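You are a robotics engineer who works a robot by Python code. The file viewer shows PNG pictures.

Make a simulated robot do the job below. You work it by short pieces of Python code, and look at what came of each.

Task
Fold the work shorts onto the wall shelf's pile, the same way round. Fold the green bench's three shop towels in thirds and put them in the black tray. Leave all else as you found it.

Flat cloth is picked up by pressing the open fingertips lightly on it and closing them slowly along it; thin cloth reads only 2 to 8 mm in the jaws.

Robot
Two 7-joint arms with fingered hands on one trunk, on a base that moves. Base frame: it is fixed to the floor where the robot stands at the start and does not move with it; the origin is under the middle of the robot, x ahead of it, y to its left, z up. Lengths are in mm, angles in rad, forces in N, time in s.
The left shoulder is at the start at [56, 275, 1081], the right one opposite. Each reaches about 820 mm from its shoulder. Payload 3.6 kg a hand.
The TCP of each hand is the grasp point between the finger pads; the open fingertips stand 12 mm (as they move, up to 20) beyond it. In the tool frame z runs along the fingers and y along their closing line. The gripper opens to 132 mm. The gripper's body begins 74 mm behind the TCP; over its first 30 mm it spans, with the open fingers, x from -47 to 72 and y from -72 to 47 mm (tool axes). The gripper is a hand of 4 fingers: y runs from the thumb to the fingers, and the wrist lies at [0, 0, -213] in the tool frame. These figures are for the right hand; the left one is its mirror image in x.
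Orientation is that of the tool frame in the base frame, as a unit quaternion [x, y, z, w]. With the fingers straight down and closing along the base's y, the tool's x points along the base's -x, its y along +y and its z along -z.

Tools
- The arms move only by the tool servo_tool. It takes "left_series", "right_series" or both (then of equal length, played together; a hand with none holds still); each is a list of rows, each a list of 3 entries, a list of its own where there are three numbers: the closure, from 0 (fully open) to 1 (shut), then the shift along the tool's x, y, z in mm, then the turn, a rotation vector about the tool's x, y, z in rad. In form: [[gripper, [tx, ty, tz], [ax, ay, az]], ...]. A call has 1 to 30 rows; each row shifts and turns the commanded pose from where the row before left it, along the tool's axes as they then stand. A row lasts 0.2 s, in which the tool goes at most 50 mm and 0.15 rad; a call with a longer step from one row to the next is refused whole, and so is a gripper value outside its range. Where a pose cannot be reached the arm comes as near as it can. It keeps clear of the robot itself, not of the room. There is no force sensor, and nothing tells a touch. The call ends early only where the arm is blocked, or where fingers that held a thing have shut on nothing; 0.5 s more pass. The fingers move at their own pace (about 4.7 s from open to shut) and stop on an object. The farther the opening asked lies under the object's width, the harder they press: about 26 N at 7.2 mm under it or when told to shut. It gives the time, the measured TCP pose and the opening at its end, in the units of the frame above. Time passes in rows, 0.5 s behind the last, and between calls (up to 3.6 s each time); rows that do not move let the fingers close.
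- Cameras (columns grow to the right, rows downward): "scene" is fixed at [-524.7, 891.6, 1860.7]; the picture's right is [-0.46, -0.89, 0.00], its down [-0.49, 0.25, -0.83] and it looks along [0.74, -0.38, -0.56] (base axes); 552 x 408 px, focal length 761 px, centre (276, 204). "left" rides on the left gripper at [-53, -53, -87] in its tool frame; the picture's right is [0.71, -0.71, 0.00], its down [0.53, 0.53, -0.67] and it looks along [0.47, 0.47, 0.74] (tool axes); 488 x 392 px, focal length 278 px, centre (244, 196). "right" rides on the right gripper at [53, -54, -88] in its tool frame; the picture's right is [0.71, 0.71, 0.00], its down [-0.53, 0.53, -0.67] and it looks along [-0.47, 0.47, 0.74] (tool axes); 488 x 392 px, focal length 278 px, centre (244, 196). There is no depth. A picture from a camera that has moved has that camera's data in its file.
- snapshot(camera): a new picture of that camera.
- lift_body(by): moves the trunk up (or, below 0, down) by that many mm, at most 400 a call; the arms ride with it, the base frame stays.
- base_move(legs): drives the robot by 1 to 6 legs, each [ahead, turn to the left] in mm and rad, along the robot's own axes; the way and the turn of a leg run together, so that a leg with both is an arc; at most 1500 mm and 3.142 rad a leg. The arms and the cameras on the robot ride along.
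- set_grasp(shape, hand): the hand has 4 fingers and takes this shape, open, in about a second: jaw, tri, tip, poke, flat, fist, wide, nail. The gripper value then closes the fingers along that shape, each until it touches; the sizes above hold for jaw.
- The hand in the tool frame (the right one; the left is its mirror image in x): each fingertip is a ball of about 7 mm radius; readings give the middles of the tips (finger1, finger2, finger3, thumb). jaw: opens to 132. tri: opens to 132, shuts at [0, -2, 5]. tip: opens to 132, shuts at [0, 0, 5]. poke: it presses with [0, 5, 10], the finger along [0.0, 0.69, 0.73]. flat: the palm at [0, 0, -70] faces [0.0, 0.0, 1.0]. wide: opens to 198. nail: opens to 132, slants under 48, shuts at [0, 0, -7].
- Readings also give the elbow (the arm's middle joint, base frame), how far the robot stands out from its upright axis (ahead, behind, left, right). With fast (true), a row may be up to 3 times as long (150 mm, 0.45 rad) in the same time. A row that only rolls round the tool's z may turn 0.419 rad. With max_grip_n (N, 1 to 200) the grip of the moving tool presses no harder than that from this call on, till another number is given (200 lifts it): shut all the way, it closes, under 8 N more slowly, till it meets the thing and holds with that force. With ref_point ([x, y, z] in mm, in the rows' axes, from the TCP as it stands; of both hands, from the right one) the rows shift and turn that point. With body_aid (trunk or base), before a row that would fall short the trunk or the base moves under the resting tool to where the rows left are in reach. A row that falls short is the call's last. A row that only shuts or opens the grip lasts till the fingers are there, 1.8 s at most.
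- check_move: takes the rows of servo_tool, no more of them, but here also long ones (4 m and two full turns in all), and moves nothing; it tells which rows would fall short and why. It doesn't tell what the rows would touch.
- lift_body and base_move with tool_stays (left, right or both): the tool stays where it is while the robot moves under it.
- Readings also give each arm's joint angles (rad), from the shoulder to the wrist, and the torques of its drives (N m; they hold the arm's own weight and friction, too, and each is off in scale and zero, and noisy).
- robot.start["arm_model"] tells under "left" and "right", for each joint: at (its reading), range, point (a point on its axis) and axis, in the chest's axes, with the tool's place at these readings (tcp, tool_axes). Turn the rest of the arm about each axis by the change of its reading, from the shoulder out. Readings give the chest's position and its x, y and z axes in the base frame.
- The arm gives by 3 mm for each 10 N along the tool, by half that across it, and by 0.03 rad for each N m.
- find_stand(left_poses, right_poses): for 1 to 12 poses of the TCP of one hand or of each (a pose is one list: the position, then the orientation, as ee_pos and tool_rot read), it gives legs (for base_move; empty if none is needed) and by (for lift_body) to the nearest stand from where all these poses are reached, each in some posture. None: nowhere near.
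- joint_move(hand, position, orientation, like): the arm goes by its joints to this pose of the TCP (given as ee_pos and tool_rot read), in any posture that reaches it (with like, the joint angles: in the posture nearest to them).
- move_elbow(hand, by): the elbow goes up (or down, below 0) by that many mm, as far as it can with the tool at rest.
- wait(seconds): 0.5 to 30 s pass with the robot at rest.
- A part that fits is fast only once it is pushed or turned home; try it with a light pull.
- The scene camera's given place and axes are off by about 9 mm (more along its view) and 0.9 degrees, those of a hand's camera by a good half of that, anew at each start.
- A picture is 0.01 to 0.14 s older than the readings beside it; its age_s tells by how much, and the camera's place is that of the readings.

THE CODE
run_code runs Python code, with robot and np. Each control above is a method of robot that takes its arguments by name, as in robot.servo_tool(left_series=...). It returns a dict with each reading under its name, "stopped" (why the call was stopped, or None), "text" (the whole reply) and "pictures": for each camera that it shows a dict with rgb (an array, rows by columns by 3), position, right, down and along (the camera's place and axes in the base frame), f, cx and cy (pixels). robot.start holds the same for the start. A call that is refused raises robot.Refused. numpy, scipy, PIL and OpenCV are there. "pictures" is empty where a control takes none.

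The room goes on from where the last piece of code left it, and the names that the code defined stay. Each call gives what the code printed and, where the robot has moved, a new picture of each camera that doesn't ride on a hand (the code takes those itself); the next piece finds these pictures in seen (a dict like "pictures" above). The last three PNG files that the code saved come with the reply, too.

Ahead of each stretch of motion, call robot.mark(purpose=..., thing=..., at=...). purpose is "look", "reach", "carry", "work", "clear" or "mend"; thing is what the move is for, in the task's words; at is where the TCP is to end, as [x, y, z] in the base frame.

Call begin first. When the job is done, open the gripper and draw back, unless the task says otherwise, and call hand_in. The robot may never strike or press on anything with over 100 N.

Request:
begin()

```text
The code runs in /workdir/runs/start0.
clock: 0.0
left_ee_pos: [375.5, 260.2, 1036.3]
left_tool_rot: [-0.002, 1.0, 0.002, -0.004]
left_width: 131.9
left_shape: jaw
left_fingertips: [[-72.9, 0.0, 5.1], [-0.6, 73.4, 4.5], [73.3, 0.7, 4.9], [0.8, -73.5, 4.8]]
left_joint angles: [1.857, 1.361, -1.248, 2.046, -1.079, 1.705, -0.435]
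left_joint torques: [13.39, 1.83, 3.66, -2.37, -0.02, 0.07, -0.13]
left_elbow: [231.8, 505.1, 1200.9]
right_ee_pos: [468.8, -109.0, 1042.4]
right_tool_rot: [-0.001, 1.0, -0.003, 0.0]
right_width: 131.9
right_shape: jaw
right_fingertips: [[72.1, 0.0, 4.7], [-0.1, 71.9, 5.2], [-71.4, 0.5, 4.5], [0.1, -72.6, 5.2]]
right_joint angles: [1.963, 0.794, -1.337, 1.508, 1.976, -1.698, -0.415]
right_joint torques: [13.67, 4.09, 5.98, -1.91, 0.08, -0.07, 0.02]
right_elbow: [328.9, -357.1, 1211.0]
trunk travel left (down, up): [-335.0, 341.0]
robot x, y, heading: [-0.6, 0.8, -0.002]
stands out: [550.0, 250.0, 570.0, 420.0]
chest position: [16.0, -0.2, 1057.3]
chest axes: [[0.9974, -0.0001, -0.0727], [0.0, 1.0, 0.0], [0.0727, 0.0, 0.9974]]
at 0 s; pictures: scene
```

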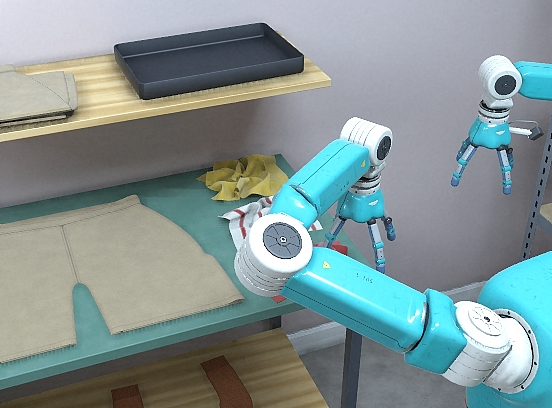

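```python
import numpy as np, json
from PIL import Image
print(robot.start.keys())
for k,v in robot.start.items():
    if k not in('pictures','text'): print(k,v)
def save(p,name,s=2):
    im=Image.fromarray(p['rgb']); im=im.resize((im.width*s,im.height*s),Image.LANCZOS); im.save(name)
P={}
for c in ['scene','left','right']:
    r=robot.snapshot(camera=c); p=r['pictures'][c]; P[c]=p
    print(c,{k:v for k,v in p.items() if k!='rgb'})
    save(p,c+'.png',2 if c!='scene' else 3)
```

```text
dict_keys(['stopped', 'text', 'clock', 'left_ee_pos', 'left_tool_rot', 'left_width', 'left_shape', 'left_fingertips', 'left_joint angles', 'left_joint torques', 'left_elbow', 'right_ee_pos', 'right_tool_rot', 'right_width', 'right_shape', 'right_fingertips', 'right_joint angles', 'right_joint torques', 'right_elbow', 'trunk travel left (down, up)', 'robot x, y, heading', 'stands out', 'chest position', 'chest axes', 'pictures', 'arm_model'])
stopped None
clock 0.0
left_ee_pos [375.5, 260.2, 1036.3]
left_tool_rot [-0.002, 1.0, 0.002, -0.004]
left_width 131.9
left_shape jaw
left_fingertips [[-72.9, 0.0, 5.1], [-0.6, 73.4, 4.5], [73.3, 0.7, 4.9], [0.8, -73.5, 4.8]]
left_joint angles [1.857, 1.361, -1.248, 2.046, -1.079, 1.705, -0.435]
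left_joint torques [13.39, 1.83, 3.66, -2.37, -0.02, 0.07, -0.13]
left_elbow [231.8, 505.1, 1200.9]
right_ee_pos [468.8, -109.0, 1042.4]
right_tool_rot [-0.001, 1.0, -0.003, 0.0]
right_width 131.9
right_shape jaw
right_fingertips [[72.1, 0.0, 4.7], [-0.1, 71.9, 5.2], [-71.4, 0.5, 4.5], [0.1, -72.6, 5.2]]
right_joint angles [1.963, 0.794, -1.337, 1.508, 1.976, -1.698, -0.415]
right_joint torques [13.67, 4.09, 5.98, -1.91, 0.08, -0.07, 0.02]
right_elbow [328.9, -357.1, 1211.0]
trunk travel left (down, up) [-335.0, 341.0]
robot x, y, heading [-0.6, 0.8, -0.002]
stands out [550.0, 250.0, 570.0, 420.0]
chest position [16.0, -0.2, 1057.3]
chest axes [[0.9974, -0.0001, -0.0727], [0.0, 1.0, 0.0], [0.0727, 0.0, 0.9974]]
arm_model {'left': {'at': [1.85651, 1.36153, -1.24739, 2.04587, -1.07809, 1.70588, -0.43529], 'range': [[-1.15192, 2.96706], [-0.40143, 2.56563], [-2.56563, 2.56563], [0.03491, 2.51327], [-2.86234, 2.86234], [-2.00713, 2.00713], [-3.00197, 3.00197]], 'point': [[18.9, 214.6, 1.5], [38.2, 275.0, 26.1], [81.9, 349.2, 62.6], [204.5, 505.0, 158.7], [264.1, 434.9, 188.5], [344.9, 259.2, 219.4], [348.4, 259.4, 164.5]], 'axis': [[0.0003, -0.9553, -0.2955], [-0.2828, -0.2836, 0.9163], [-0.4674, -0.7935, -0.3898], [0.5343, 0.0977, -0.8397], [-0.4126, 0.8971, -0.1581], [0.9028, 0.4259, 0.0607], [-0.0651, -0.0042, 0.9979]], 'slides': [False, False, False, False, False, False, False], 'tcp': [358.7, 260.1, 7.0], 'tool_axes': [[-0.9979, -0.0047, -0.0651], [-0.0049, 1.0, 0.0039], [0.0651, 0.0042, -0.9979]]}, 'right': {'at': [1.96297, 0.79395, -1.33622, 1.50709, 1.97624, -1.69873, -0.41556], 'range': [[-1.15192, 2.96706], [-0.40143, 2.56563], [-2.56563, 2.56563], [0.03491, 2.51327], [-2.86234, 2.86234], [-2.00713, 2.00713], [-3.00197, 3.00197]], 'point': [[18.9, -214.6, 1.4], [37.4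, -274.4, 28.0], [113.6, -307.5, 71.3], [301.0, -357.5, 175.8], [359.8, -285.7, 202.8], [435.8, -107.6, 232.2], [439.9, -108.0, 177.4]], 'axis': [[-0.0003, -0.9553, 0.2955], [0.383, -0.2731, -0.8824], [0.8132, -0.3535, 0.4624], [-0.4744, 0.0576, 0.8784], [0.3882, 0.9093, 0.15], [0.9132, -0.4015, 0.0705], [0.0738, -0.0073, -0.9972]], 'slides': [False, False, False, False, False, False, False], 'tcp': [451.5, -109.2, 19.9], 'tool_axes': [[-0.9973, -0.0025, -0.0738], [-0.0019, 1.0, -0.0075], [0.0738, -0.0073, -0.9972]]}}
scene {'position': array([-524.7,  891.6, 1860.7]), 'right': array([-0.4551, -0.8904,  0.    ]), 'down': array([-0.4949,  0.2529, -0.8313]), 'along': array([ 0.7403, -0.3783, -0.5558]), 'f': 761.3, 'cx': 276.0, 'cy': 204.0, 'age_s': 0.036}
left {'position': array([ 429.6,  206.2, 1123.5]), 'right': array([-0.704 , -0.7102,  0.0032]), 'down': array([-0.5226,  0.5211,  0.6749]), 'along': array([-0.481 ,  0.4734, -0.7379]), 'f': 278.2, 'cx': 244.0, 'cy': 196.0, 'age_s': 0.045}
right {'position': array([ 415.4, -161.9, 1130.2]), 'right': array([-0.7088,  0.7054, -0.0054]), 'down': array([0.5246, 0.5322, 0.6645]), 'along': array([ 0.4716,  0.4682, -0.7473]), 'f': 278.2, 'cx': 244.0, 'cy': 196.0, 'age_s': 0.033}
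at 0 s; pictures: scene.png, left.png, right.png
```

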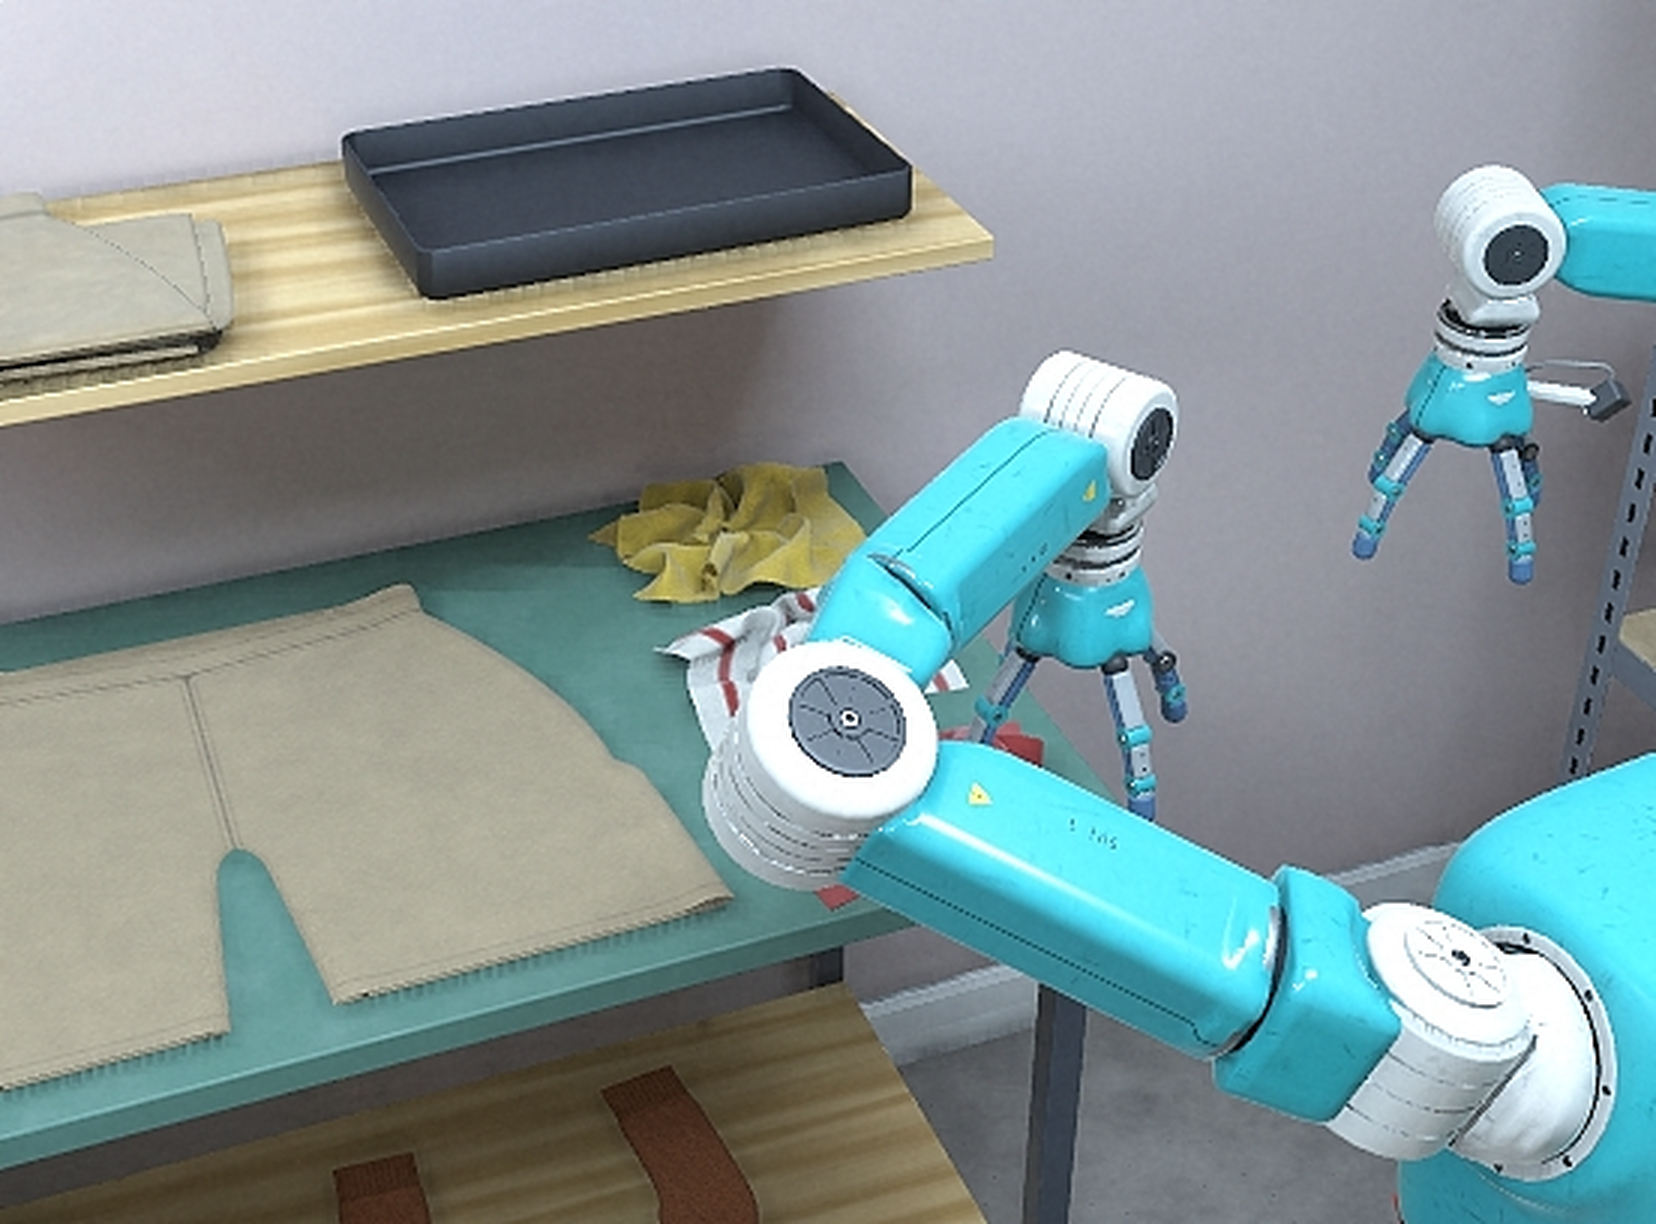

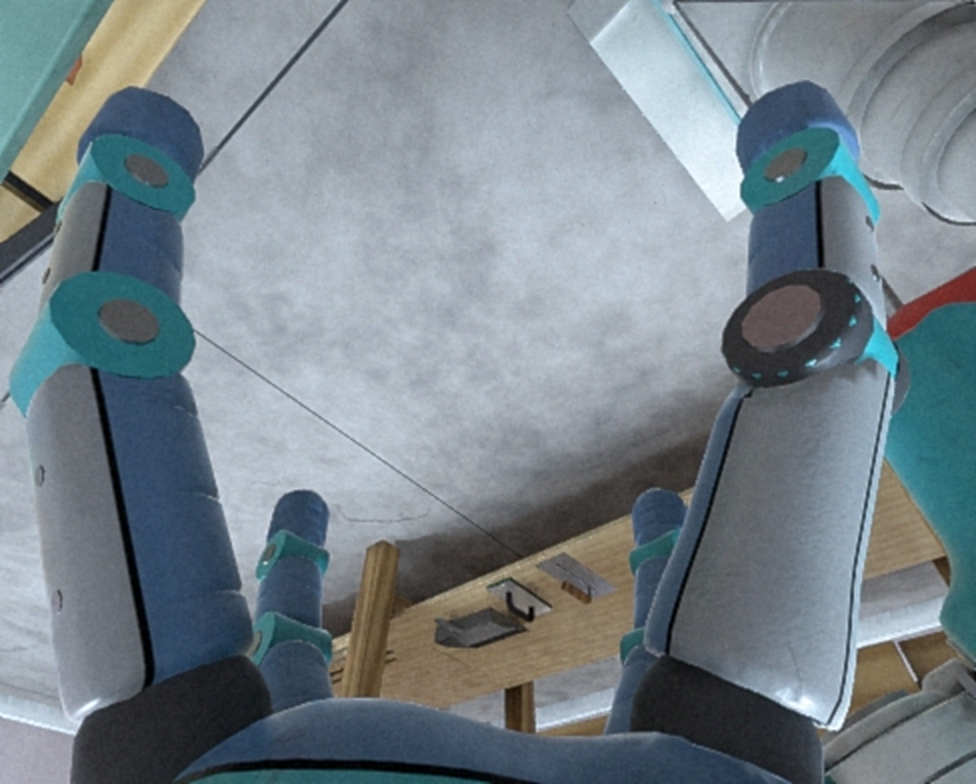

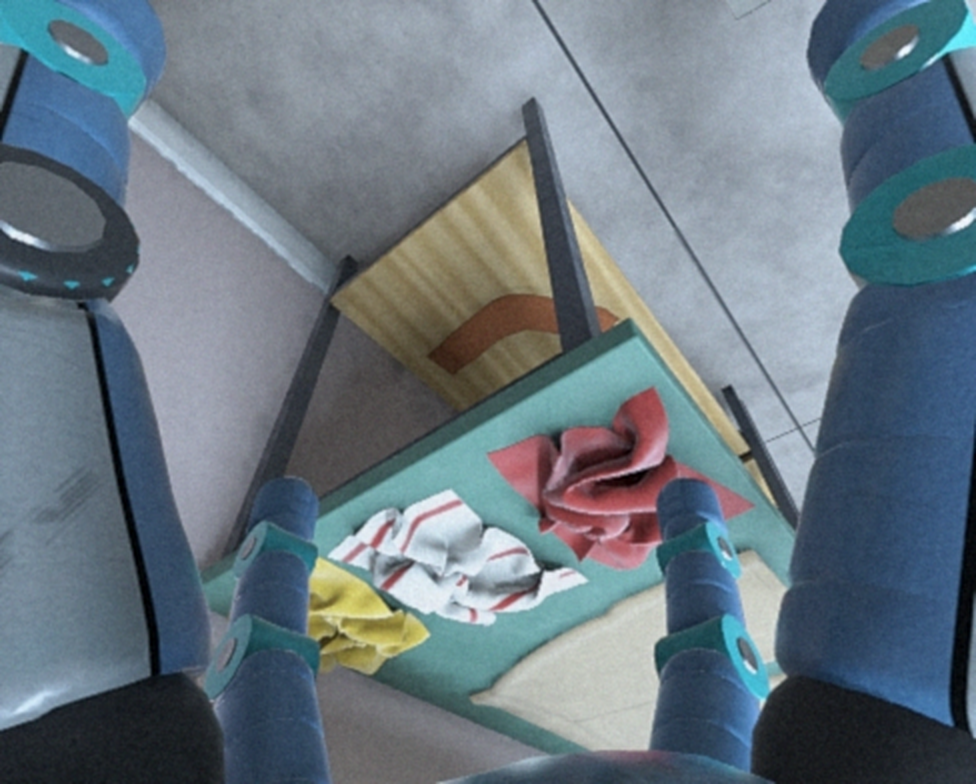

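```python
from scipy.spatial.transform import Rotation as Rot
import cv2
def ray(p,u,v):
    d=p['along']+p['right']*(u-p['cx'])/p['f']+p['down']*(v-p['cy'])/p['f']
    return np.array(p['position'],float), d/np.linalg.norm(d)
def onz(p,u,v,z):
    o,d=ray(p,u,v); return o+d*(z-o[2])/d[2]
def tri(*obs):
    A=np.zeros((3,3));b=np.zeros(3);rs=[]
    for p,u,v in obs:
        o,d=ray(p,u,v); M=np.eye(3)-np.outer(d,d); A+=M;b+=M@o;rs.append((M,o))
    x=np.linalg.solve(A,b); return x.round(1),[round(float(np.linalg.norm(M@(x-o))),1) for M,o in rs]
def proj(p,X):
    d=np.array(X,float)-p['position']; z=d@p['along']
    return np.array([p['cx']+p['f']*(d@p['right'])/z,p['cy']+p['f']*(d@p['down'])/z])
S=P['scene'];R_=P['right']
print(tri((S,410/3,587/3),(R_,472/2,697/2)))
print(tri((S,830/3,907/3),(R_,752/2,506/2)))
print(tri((S,655/3,650/3),(R_,586/2,578/2)))
print(tri((S,838/3,462/3),(R_,200/2,572/2)))
print(tri((S,967/3,688/3),(R_,452/2,490/2)))
def crop(p,box,name,s=5):
    im=Image.fromarray(p['rgb']).crop(box); im=im.resize((im.width*s,im.height*s),Image.BICUBIC); im.save(name)
crop(S,(0,40,140,150),'a.png',8)
crop(R_,(140,150,420,380),'b.png',5)
```

```text
(array([1080.3,  469.3,  803. ]), [0.6, 0.6])
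(array([551.5, 337.1, 798.2]), [4.9, 4.9])
(array([788.4, 348.6, 823.7]), [49.5, 49.5])
(array([1135.4,   31.2,  766.3]), [12.7, 12.7])
(array([745.6, 116.5, 792.7]), [2.5, 2.5])
at 0 s; pictures: a.png, b.png
```

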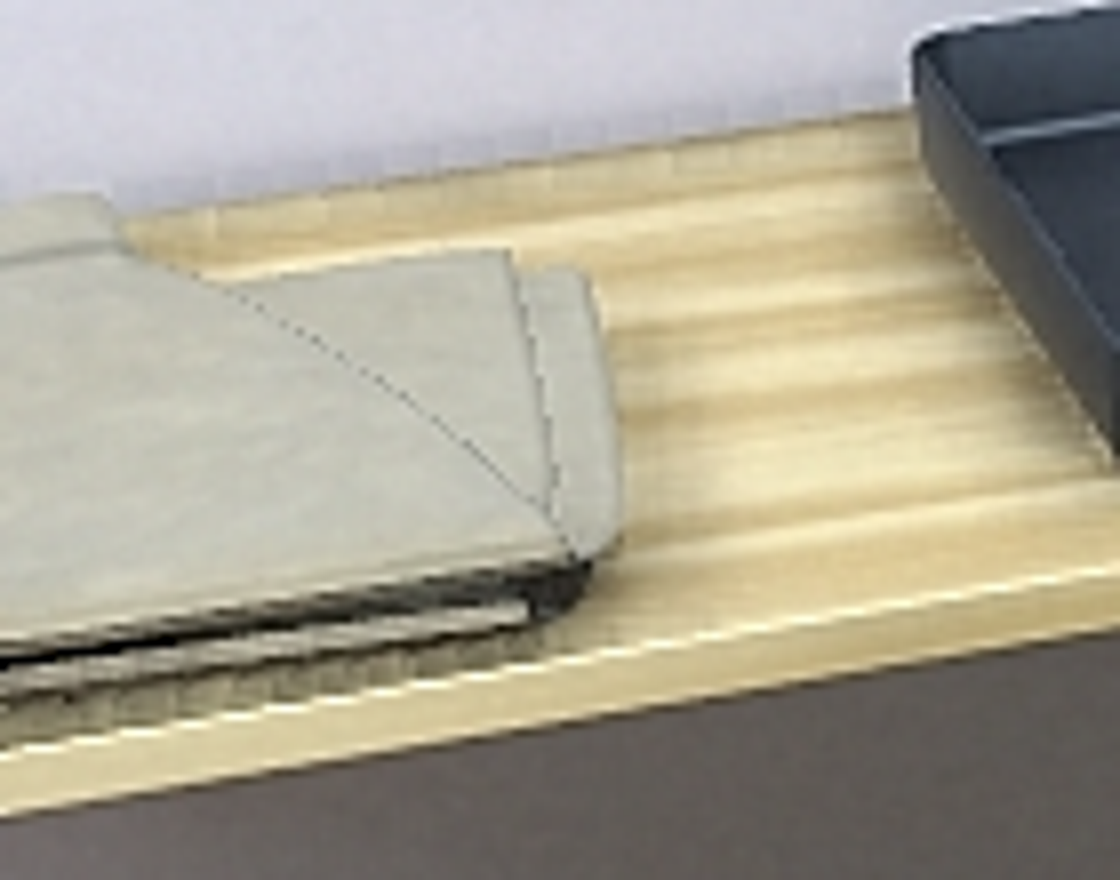

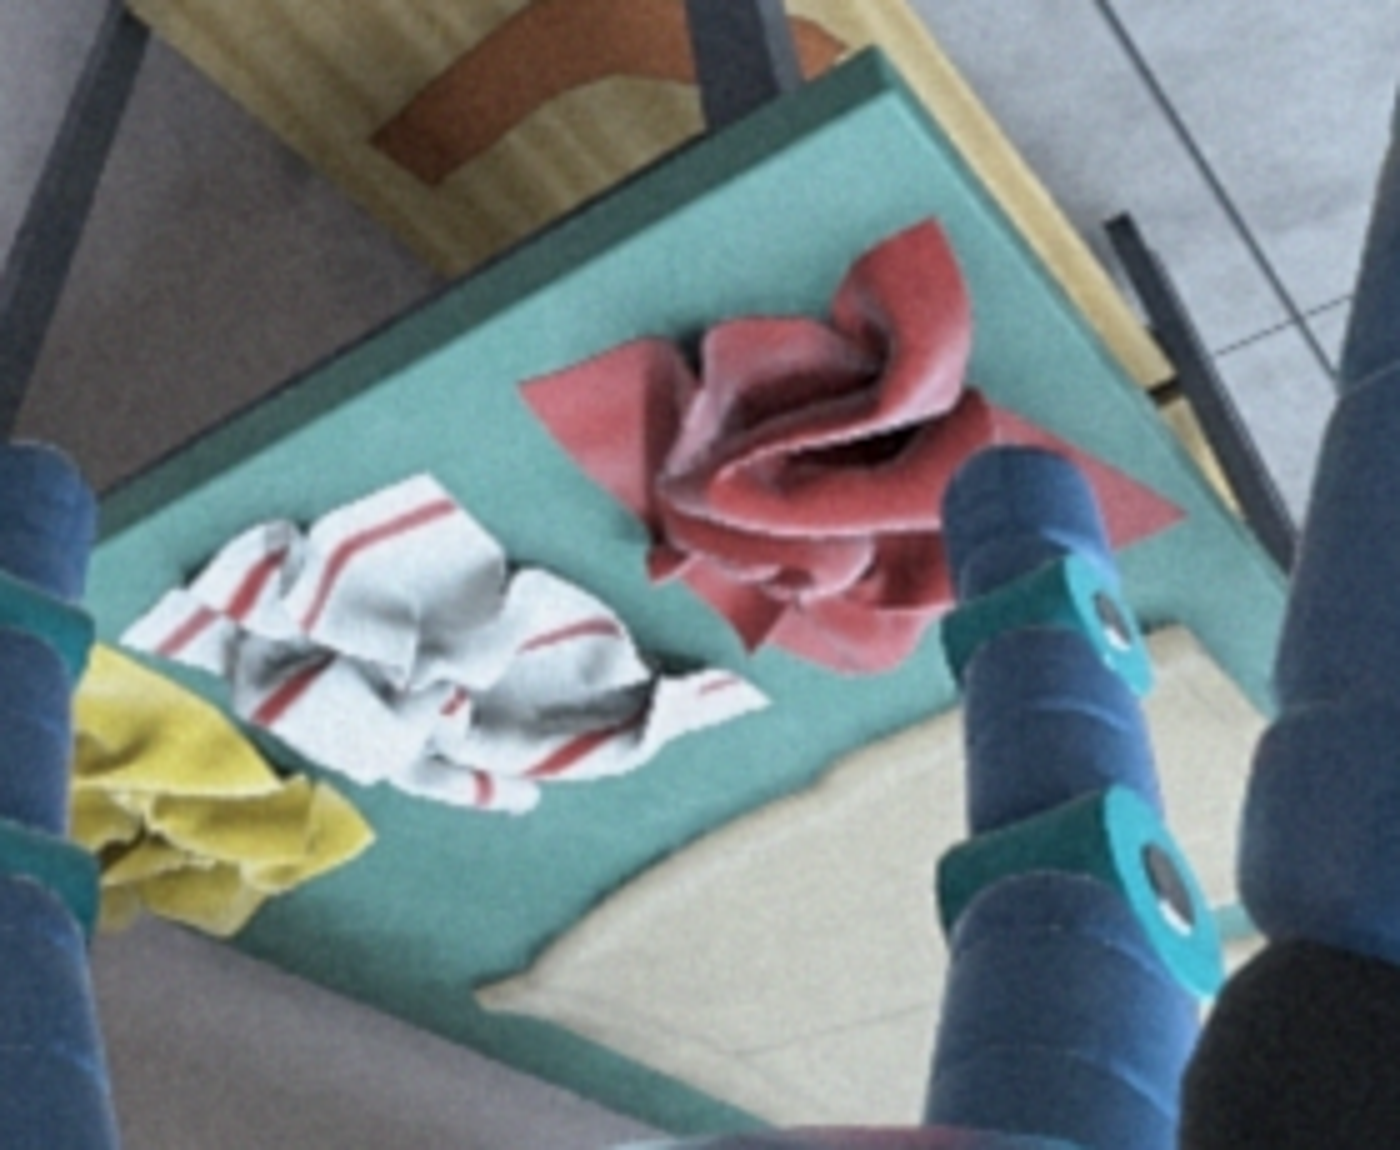

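```python
from PIL import ImageDraw
def rect(p,z,xr,yr,name,s=1.0,grid=100):
    # top view: up = +x, left = +y
    H=int((xr[1]-xr[0])*s);W=int((yr[1]-yr[0])*s)
    X=xr[1]-(np.arange(H)+.5)/s;Y=yr[1]-(np.arange(W)+.5)/s
    XX,YY=np.meshgrid(X,Y,indexing='ij')
    D=np.stack([XX,YY,np.full_like(XX,z)],-1)-p['position']
    zz=D@p['along']; zz[zz<1]=1e-3
    U=p['cx']+p['f']*(D@p['right'])/zz-0.5;V=p['cy']+p['f']*(D@p['down'])/zz-0.5
    im=cv2.remap(p['rgb'],np.clip(U,-99,9999).astype(np.float32),np.clip(V,-99,9999).astype(np.float32),cv2.INTER_CUBIC)
    im=Image.fromarray(im);d=ImageDraw.Draw(im,'RGBA')
    for x in range(int(np.ceil(xr[0]/grid))*grid,int(xr[1])+1,grid):
        r=(xr[1]-x)*s; d.line([(0,r),(W,r)],fill=(255,255,0,70)); d.text((2,r+1),str(x),fill=(255,0,255,255))
    for y in range(int(np.ceil(yr[0]/grid))*grid,int(yr[1])+1,grid):
        c=(yr[1]-y)*s; d.line([(c,0),(c,H)],fill=(255,255,0,70)); d.text((c+2,2),str(y),fill=(255,0,255,255))
    if name: im.save(name)
    return im
rect(S,797,(400,1250),(-100,1300),'a.png',1.1)
rect(R_,797,(400,1250),(-100,1300),'b.png',1.1)
for n,(u,v) in dict(shelf_front_right=(993/3,237/3),shelf_front_left=(0,403/3),shelf_back=(342/3,163/3),shelfback2=(833/3,92/3),shelfback3=(50/3,207/3)).items():
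    print(n,[onz(S,u,v,z).round() for z in (1100,1150,1200,1250)])
```

```text
shelf_front_right [array([ 906.,   13., 1100.]), array([ 812.,   71., 1150.]), array([ 718.,  129., 1200.]), array([ 624.,  186., 1250.])]
shelf_front_left [array([ 983.,  767., 1100.]), array([ 884.,  775., 1150.]), array([ 784.,  783., 1200.]), array([ 685.,  791., 1250.])]
shelf_back [array([1287.,  429., 1100.]), array([1168.,  460., 1150.]), array([1049.,  490., 1200.]), array([ 930.,  520., 1250.])]
shelfback2 [array([1244.,  -17., 1100.]), array([1127.,   43., 1150.]), array([1011.,  102., 1200.]), array([ 895.,  162., 1250.])]
shelfback3 [array([1306.,  668., 1100.]), array([1186.,  683., 1150.]), array([1066.,  698., 1200.]), array([ 945.,  712., 1250.])]
at 0 s; pictures: a.png, b.png
```

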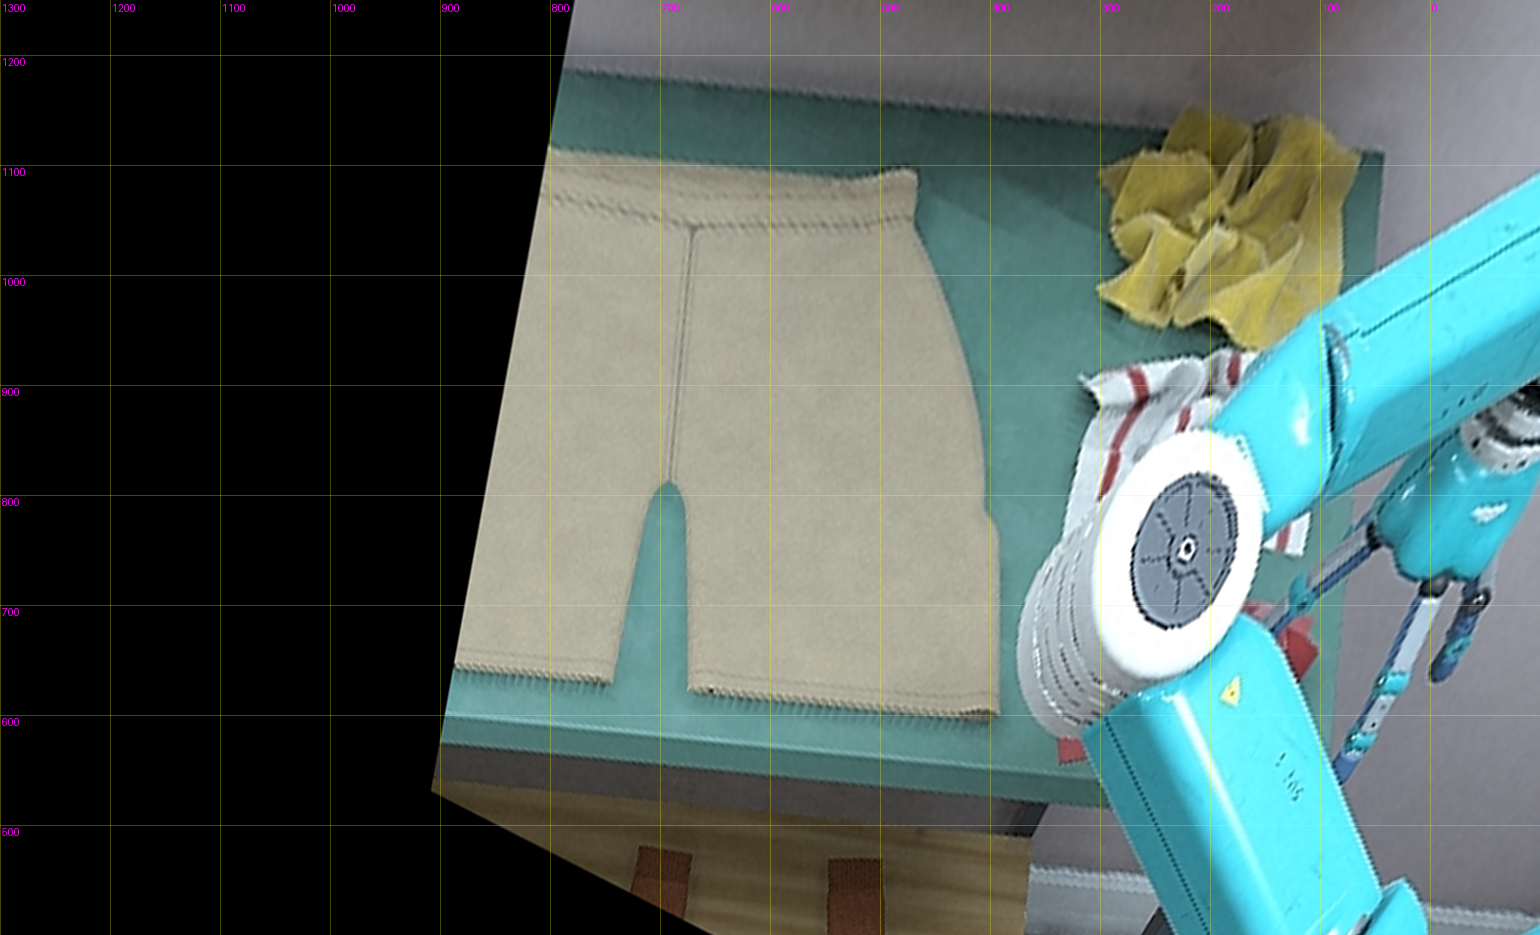

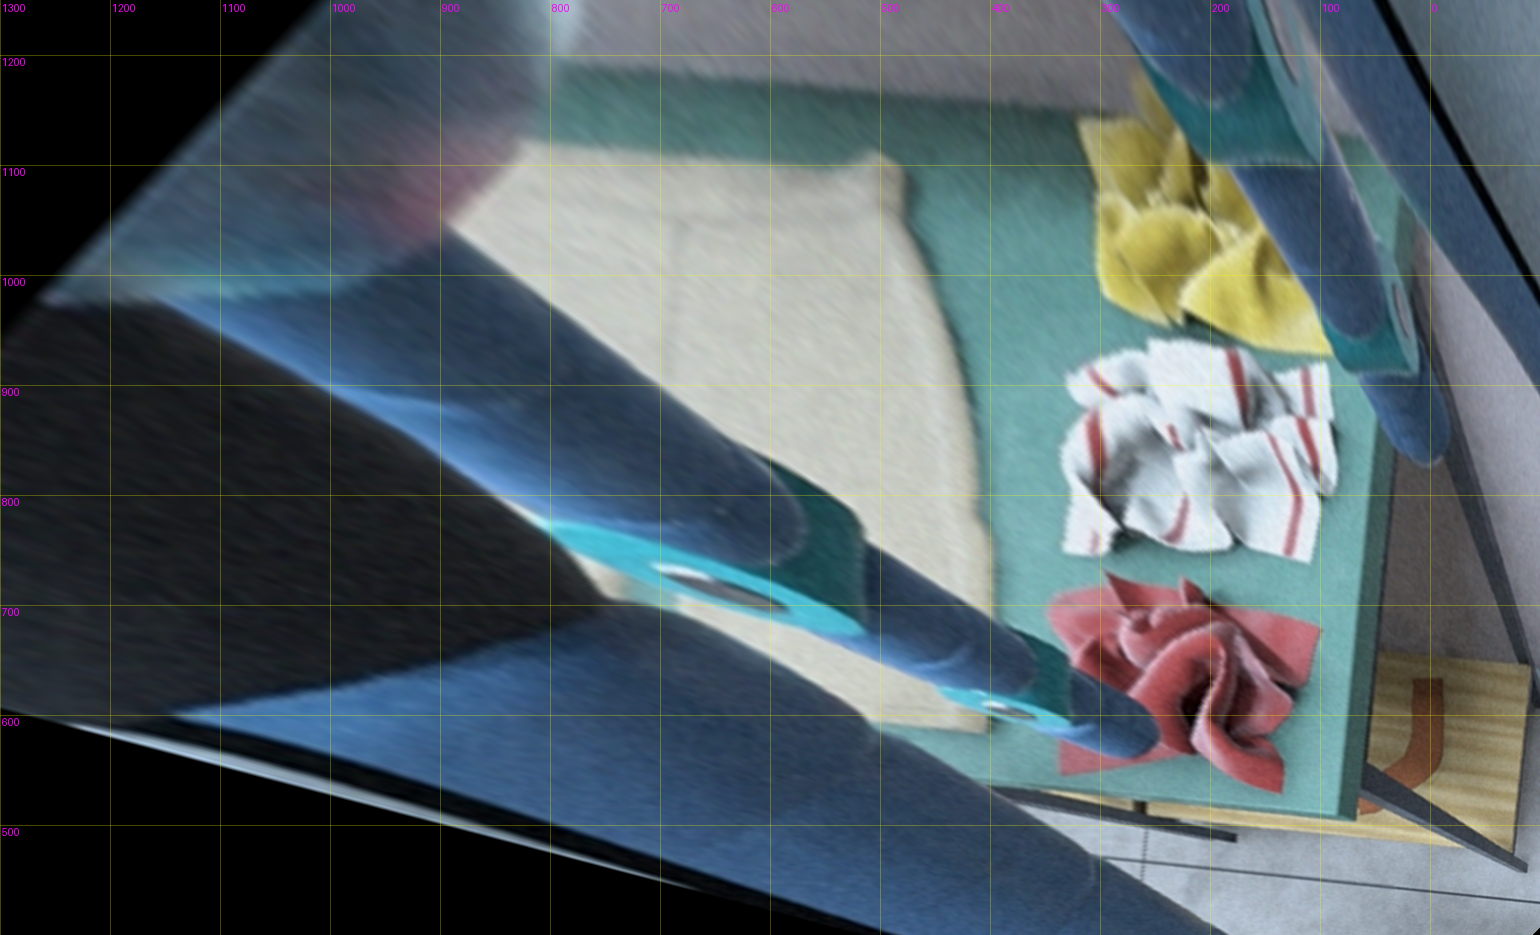

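```python
L_=P['left']
for z in (0,100,200,300): print(z,onz(L_,728/2,220/2,z).round(),onz(L_,570/2,5/2,z).round(),onz(L_,745/2,205/2,z).round())
rect(S,1150,(700,1300),(-50,900),'a.png',1.5)
qd=[0,1,0,0]
for pos in ([620,400,800],[1080,480,800],[900,700,1250],[1000,300,1200]):
    r=robot.find_stand(right_poses=[[pos,qd]]) if False else None
try:
    r=robot.find_stand(left_poses=[[640,1000,800]+qd],right_poses=[[620,400,800]+qd]); print(r)
except Exception as e: print('E',e)
help(robot)
```

```text
0 [-311.  213.    0.] [224. 212.   0.] [-306.  171.    0.]
100 [-245.  213.  100.] [242. 212. 100.] [-240.  175.  100.]
200 [-179.  212.  200.] [260. 211. 200.] [-175.  178.  200.]
300 [-113.  211.  300.] [279. 210. 300.] [-109.  181.  300.]
{'stopped': None, 'text': 'legs: [[0.0, 0.895], [480.2, 0.0], [0.0, -0.895]]\nby: 0.0', 'legs': [[0.0, 0.895], [480.2, 0.0], [0.0, -0.895]], 'by': 0.0, 'pictures': {}}
Help on Robot in module __main__ object:

class Robot(builtins.object)
 |  Methods defined here:
 |
 |  __getattr__(self, name)
 |
 |  __init__(self)
 |      Initialize self.  See help(type(self)) for accurate signature.
 |
 |  ----------------------------------------------------------------------
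 |  Data descriptors defined here:
 |
 |  __dict__
 |      dictionary for instance variables
 |
 |  __weakref__
 |      list of weak references to the object
 |
 |  ----------------------------------------------------------------------
 |  Data and other attributes defined here:
 |
 |  Refused = <class '__main__.Refused'>
at 0 s; pictures: scene, a.png
```

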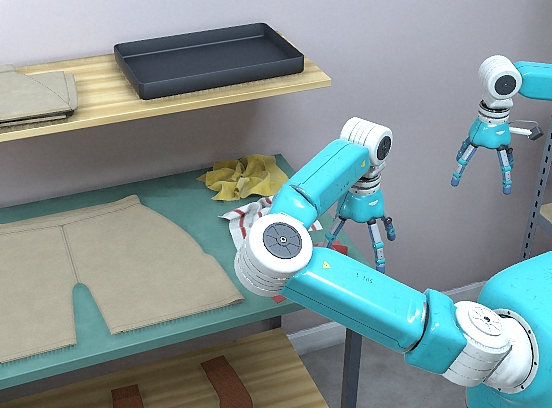

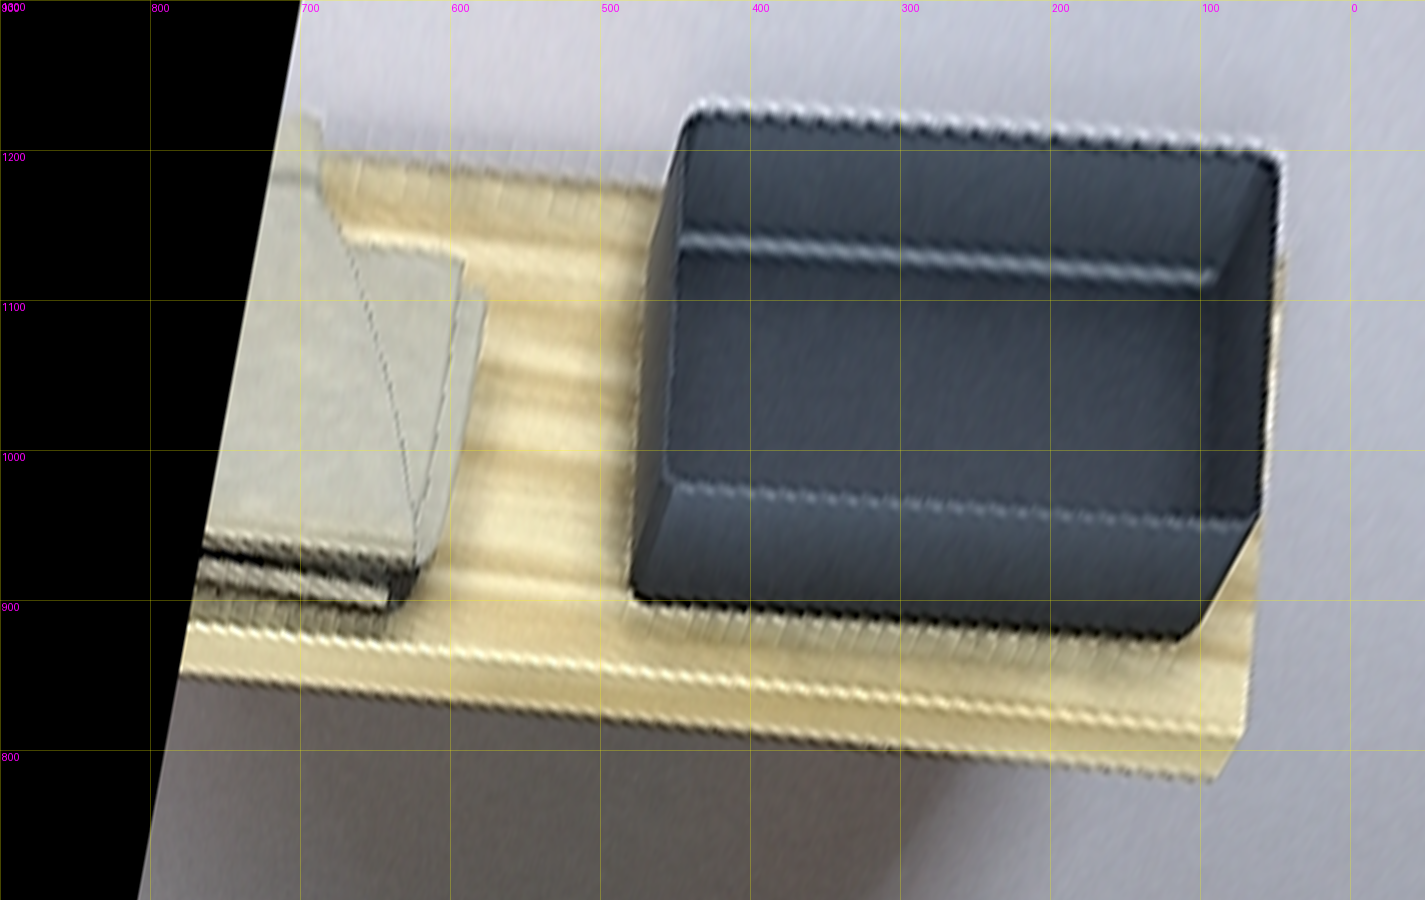

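```python
AM=robot.start['arm_model']
def Rdown(yaw=0,tilt=0,roll=0):
    # tool straight down (x->-x,y->y), rolled about its own z by roll, tilted so fingers point towards heading 'yaw'
    R0=Rot.from_quat([0,1,0,0])
    return Rot.from_euler('z',yaw)*Rot.from_euler('y',-tilt)*Rot.from_euler('z',roll)*R0
for z,t in [(802,0),(802,0.5),(802,0.9),(802,1.2),(1180,0.9),(1180,1.3),(1450,1.3),(1450,1.57)]:
    q=list(Rdown(0,t).as_quat())
    r=robot.find_stand(right_poses=[[1500,-275,z]+q]); print(z,t,r['text'].replace('\n',' '))
def rows_to(cur_p,cur_R,p,R,g=0):
    return [[g,list(cur_R.inv().apply(np.array(p)-cur_p)),list((cur_R.inv()*R).as_rotvec())]]
st=robot.start
for x in (700,800,900,1000):
    r=robot.check_move(right_series=rows_to(np.array(st['right_ee_pos']),Rot.from_quat(st['right_tool_rot']),[x,-275,802],Rdown(0,0.6)))
    print(x,r['text'])
```

```text
802 0 legs: [[0.0, -0.38], [807.8, 0.0], [0.0, 1.951]] by: 0.0
802 0.5 legs: [[0.0, -0.419], [738.7, 0.0], [0.0, 1.466]] by: 0.0
802 0.9 legs: [[0.0, -0.419], [738.7, 0.0], [0.0, 0.942]] by: -200.0
802 1.2 legs: [[0.0, -0.291], [783.0, 0.0], [0.0, 0.291]] by: -300.0
1180 0.9 legs: [[0.0, -0.419], [738.7, 0.0], [0.0, 1.466]] by: 0.0
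1180 1.3 legs: [[0.0, -0.464], [670.8, 0.0], [0.0, 1.511]] by: 0.0
1450 1.3 legs: [[0.0, -0.464], [670.8, 0.0], [0.0, 1.511]] by: 300.0
1450 1.57 legs: [[0.0, -0.464], [670.8, 0.0], [0.0, 1.511]] by: 200.0
700 every row is in reach
right fingertips at the last pose, as now bent (base frame): [[643.0, -275.0, 759.0], [702.0, -203.0, 800.0], [762.0, -275.0, 841.0], [702.0, -348.0, 800.0]]
800 right hand would fall short: row 1 (row 1: the arm is stretched; short by 45.0 mm and 0.052 rad; the last pose is in reach with the trunk moved by -150.0 mm; with body_aid the robot looks for a place from which the rows are in reach)
right fingertips at the last pose, as now bent (base frame): [[743.0, -275.0, 759.0], [802.0, -203.0, 800.0], [862.0, -275.0, 841.0], [802.0, -348.0, 800.0]]
900 right hand would fall short: row 1 (row 1: the arm is stretched; short by 201.0 mm and 0.244 rad; no clear posture reaches the last pose from here; it does with the base 200.0 mm ahead and 0.0 to the left; with body_aid the robot looks for a place from which the rows are in reach)
right fingertips at the last pose, as now bent (base frame): [[843.0, -275.0, 759.0], [902.0, -203.0, 800.0], [962.0, -275.0, 841.0], [902.0, -348.0, 800.0]]
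1000 right hand would fall short: row 1 (row 1: the arm is stretched; short by 335.0 mm and 0.332 rad; no clear posture reaches the last pose from here; it does with the base 300.0 mm ahead and 0.0 to the left; with body_aid the robot looks for a place from which the rows are in reach)
right fingertips at the last pose, as now bent (base frame): [[943.0, -275.0, 759.0], [1002.0, -203.0, 800.0], [1062.0, -275.0, 841.0], [1002.0, -348.0, 800.0]]
at 0 s; pictures: scene
```

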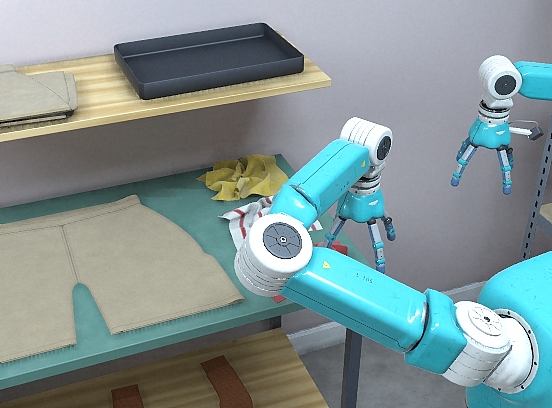

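```python
import re
cp=np.array(st['right_ee_pos']);cR=Rot.from_quat(st['right_tool_rot'])
for z,t in [(802,0),(802,0.6),(802,1.0),(1180,0.9),(1450,1.4)]:
    out=[]
    for x in range(625,1001,25):
        tx=robot.check_move(right_series=rows_to(cp,cR,[x,-275,z],Rdown(0,t)))['text']
        m=re.search(r'trunk moved by (-?[\d.]+)',tx)
        s='ok' if tx.startswith('every') else (m.group(1) if m else ('X' if 'no clear' in tx else '?'))
        out.append(f'{x}:{s}')
        if s=='X': break
    print(z,t,' '.join(out))
```

```text
802 0 625:ok 650:ok 675:-100.0 700:X
802 0.6 625:ok 650:ok 675:ok 700:ok 725:ok 750:ok 775:-50.0 800:-150.0 825:X
802 1.0 625:ok 650:ok 675:ok 700:ok 725:ok 750:ok 775:ok 800:ok 825:-150.0 850:-100.0 875:-200.0 900:-150.0 925:-150.0 950:-300.0 975:X
1180 0.9 625:ok 650:ok 675:ok 700:ok 725:ok 750:ok 775:ok 800:100.0 825:X
1450 1.4 625:ok 650:ok 675:ok 700:ok 725:100.0 750:150.0 775:100.0 800:150.0 825:250.0 850:150.0 875:300.0 900:300.0 925:150.0 950:150.0 975:300.0 1000:300.0
at 0 s; pictures: scene
```

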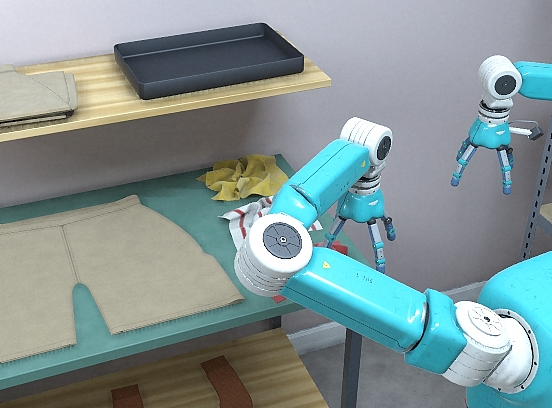

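```python
for x,z,t in [(950,802,1.0),(925,802,1.0),(1000,1450,1.4),(1050,1450,1.4),(950,1450,1.4)]:
    print(x,z,t,robot.check_move(right_series=rows_to(cp,cR,[x,-275,z],Rdown(0,t)))['text'].split('\n')[0])
def fk(hand,q,chest=None):
    m=AM[hand]; R=np.eye(3);t=np.zeros(3);pts=[];axs=[]
    for i in range(7):
        p=R@np.array(m['point'][i])+t; a=R@np.array(m['axis'][i]); a/=np.linalg.norm(a)
        pts.append(p);axs.append(a)
        Ri=Rot.from_rotvec(a*(q[i]-m['at'][i])).as_matrix()
        R=Ri@R; t=Ri@(t-p)+p
    tcp=R@np.array(m['tcp'])+t; Rt=R@np.array(m['tool_axes']).T
    pts=np.array(pts);axs=np.array(axs)
    if chest is not None:
        c,C=chest; tcp=C@tcp+c;Rt=C@Rt;pts=pts@C.T+c;axs=axs@C.T
    return tcp,Rt,pts,axs
def chest_of(r): return np.array(r['chest position']),np.array(r['chest axes']).T
for h in ('left','right'):
    a=fk(h,st[h+'_joint angles'],chest_of(st)); print(a[0].round(),a[2].round())
    q=np.array(AM[h]['at']);best=0
    for e in np.linspace(0.035,1,20):
        q[3]=e; a=fk(h,q); best=max(best,np.linalg.norm(a[2][5]-a[2][1]))
    print('max',best)
```

```text
950 802 1.0 right hand would fall short: row 1 (row 1: the arm is stretched; short by 189.0 mm and 0.332 rad; no clear posture reaches the last pose from here; it does with the base 100.0 mm ahead and 0.0 to the left and the trunk moved by -300.0; with body_aid the robot looks for a place from which the rows are in reach)
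925 802 1.0 right hand would fall short: row 1 (row 1: the arm is stretched; short by 151.0 mm and 0.279 rad; no clear posture reaches the last pose from here; it does with the base 100.0 mm ahead and 0.0 to the left and the trunk moved by -150.0; with body_aid the robot looks for a place from which the rows are in reach)
1000 1450 1.4 right hand would fall short: row 1 (row 1: the arm is stretched; short by 414.0 mm and 0.838 rad; no clear posture reaches the last pose from here; it does with the base 200.0 mm ahead and 0.0 to the left and the trunk moved by 300.0; with body_aid the robot looks for a place from which the rows are in reach)
1050 1450 1.4 right hand would fall short: row 1 (row 1: the arm is stretched; short by 471.0 mm and 0.89 rad; no clear posture reaches the last pose from here; it does with the base 300.0 mm ahead and 0.0 to the left and the trunk moved by 150.0; with body_aid the robot looks for a place from which the rows are in reach)
950 1450 1.4 right hand would fall short: row 1 (row 1: the arm is stretched; short by 353.0 mm and 0.75 rad; no clear posture reaches the last pose from here; it does with the base 200.0 mm ahead and 0.0 to the left and the trunk moved by 150.0; with body_aid the robot looks for a place from which the rows are in reach)
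[ 374.  260. 1038.] [[  35.  214. 1057.]
 [  56.  275. 1081.]
 [ 102.  349. 1114.]
 [ 232.  505. 1201.]
 [ 293.  435. 1226.]
 [ 376.  259. 1251.]
 [ 376.  259. 1196.]]
max 602.7739953866918
[ 468. -109. 1044.] [[  35. -215. 1057.]
 [  55. -275. 1083.]
 [ 134. -308. 1120.]
 [ 329. -358. 1211.]
 [ 390. -286. 1233.]
 [ 467. -108. 1257.]
 [ 468. -108. 1202.]]
max 602.9079884285928
at 0 s; pictures: scene
```

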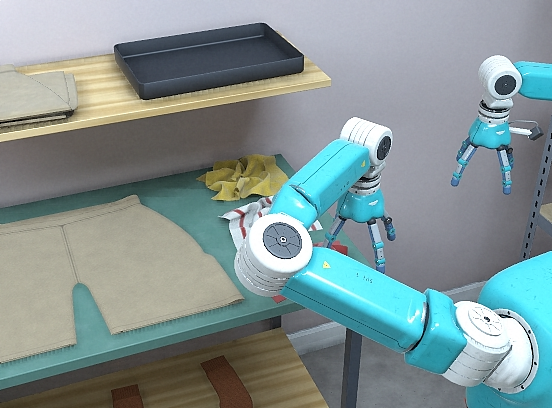

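```python
x,e=tri((S,845/3,983/3),(R_,332/2,298/2)); print(x,e)
zl=x[2]
print('lower shelf front right',onz(R_,527/2,140/2,zl))
print('front right foot',onz(R_,531/2,100/2,0),'back right foot',onz(R_,348/2,258/2,0),'front left foot',onz(R_,727/2,388/2,0))
print('corner top',onz(R_,636/2,333/2,797))
rect(R_,zl,(400,1250),(-100,1700),'a.png',0.8)
rect(L_,zl,(-400,1250),(-100,2200),'b.png',0.6)
```

```text
[1081.5   45.2  160.3] [7.4, 7.4]
lower shelf front right [585.88043345  93.93521714 160.3       ]
front right foot [561.26692904  89.00827147   0.        ] back right foot [1068.5947764    40.86433996    0.        ] front left foot [660.14635663 987.74569566   0.        ]
corner top [507.90632633  81.89896714 797.        ]
at 0 s; pictures: a.png, b.png
```

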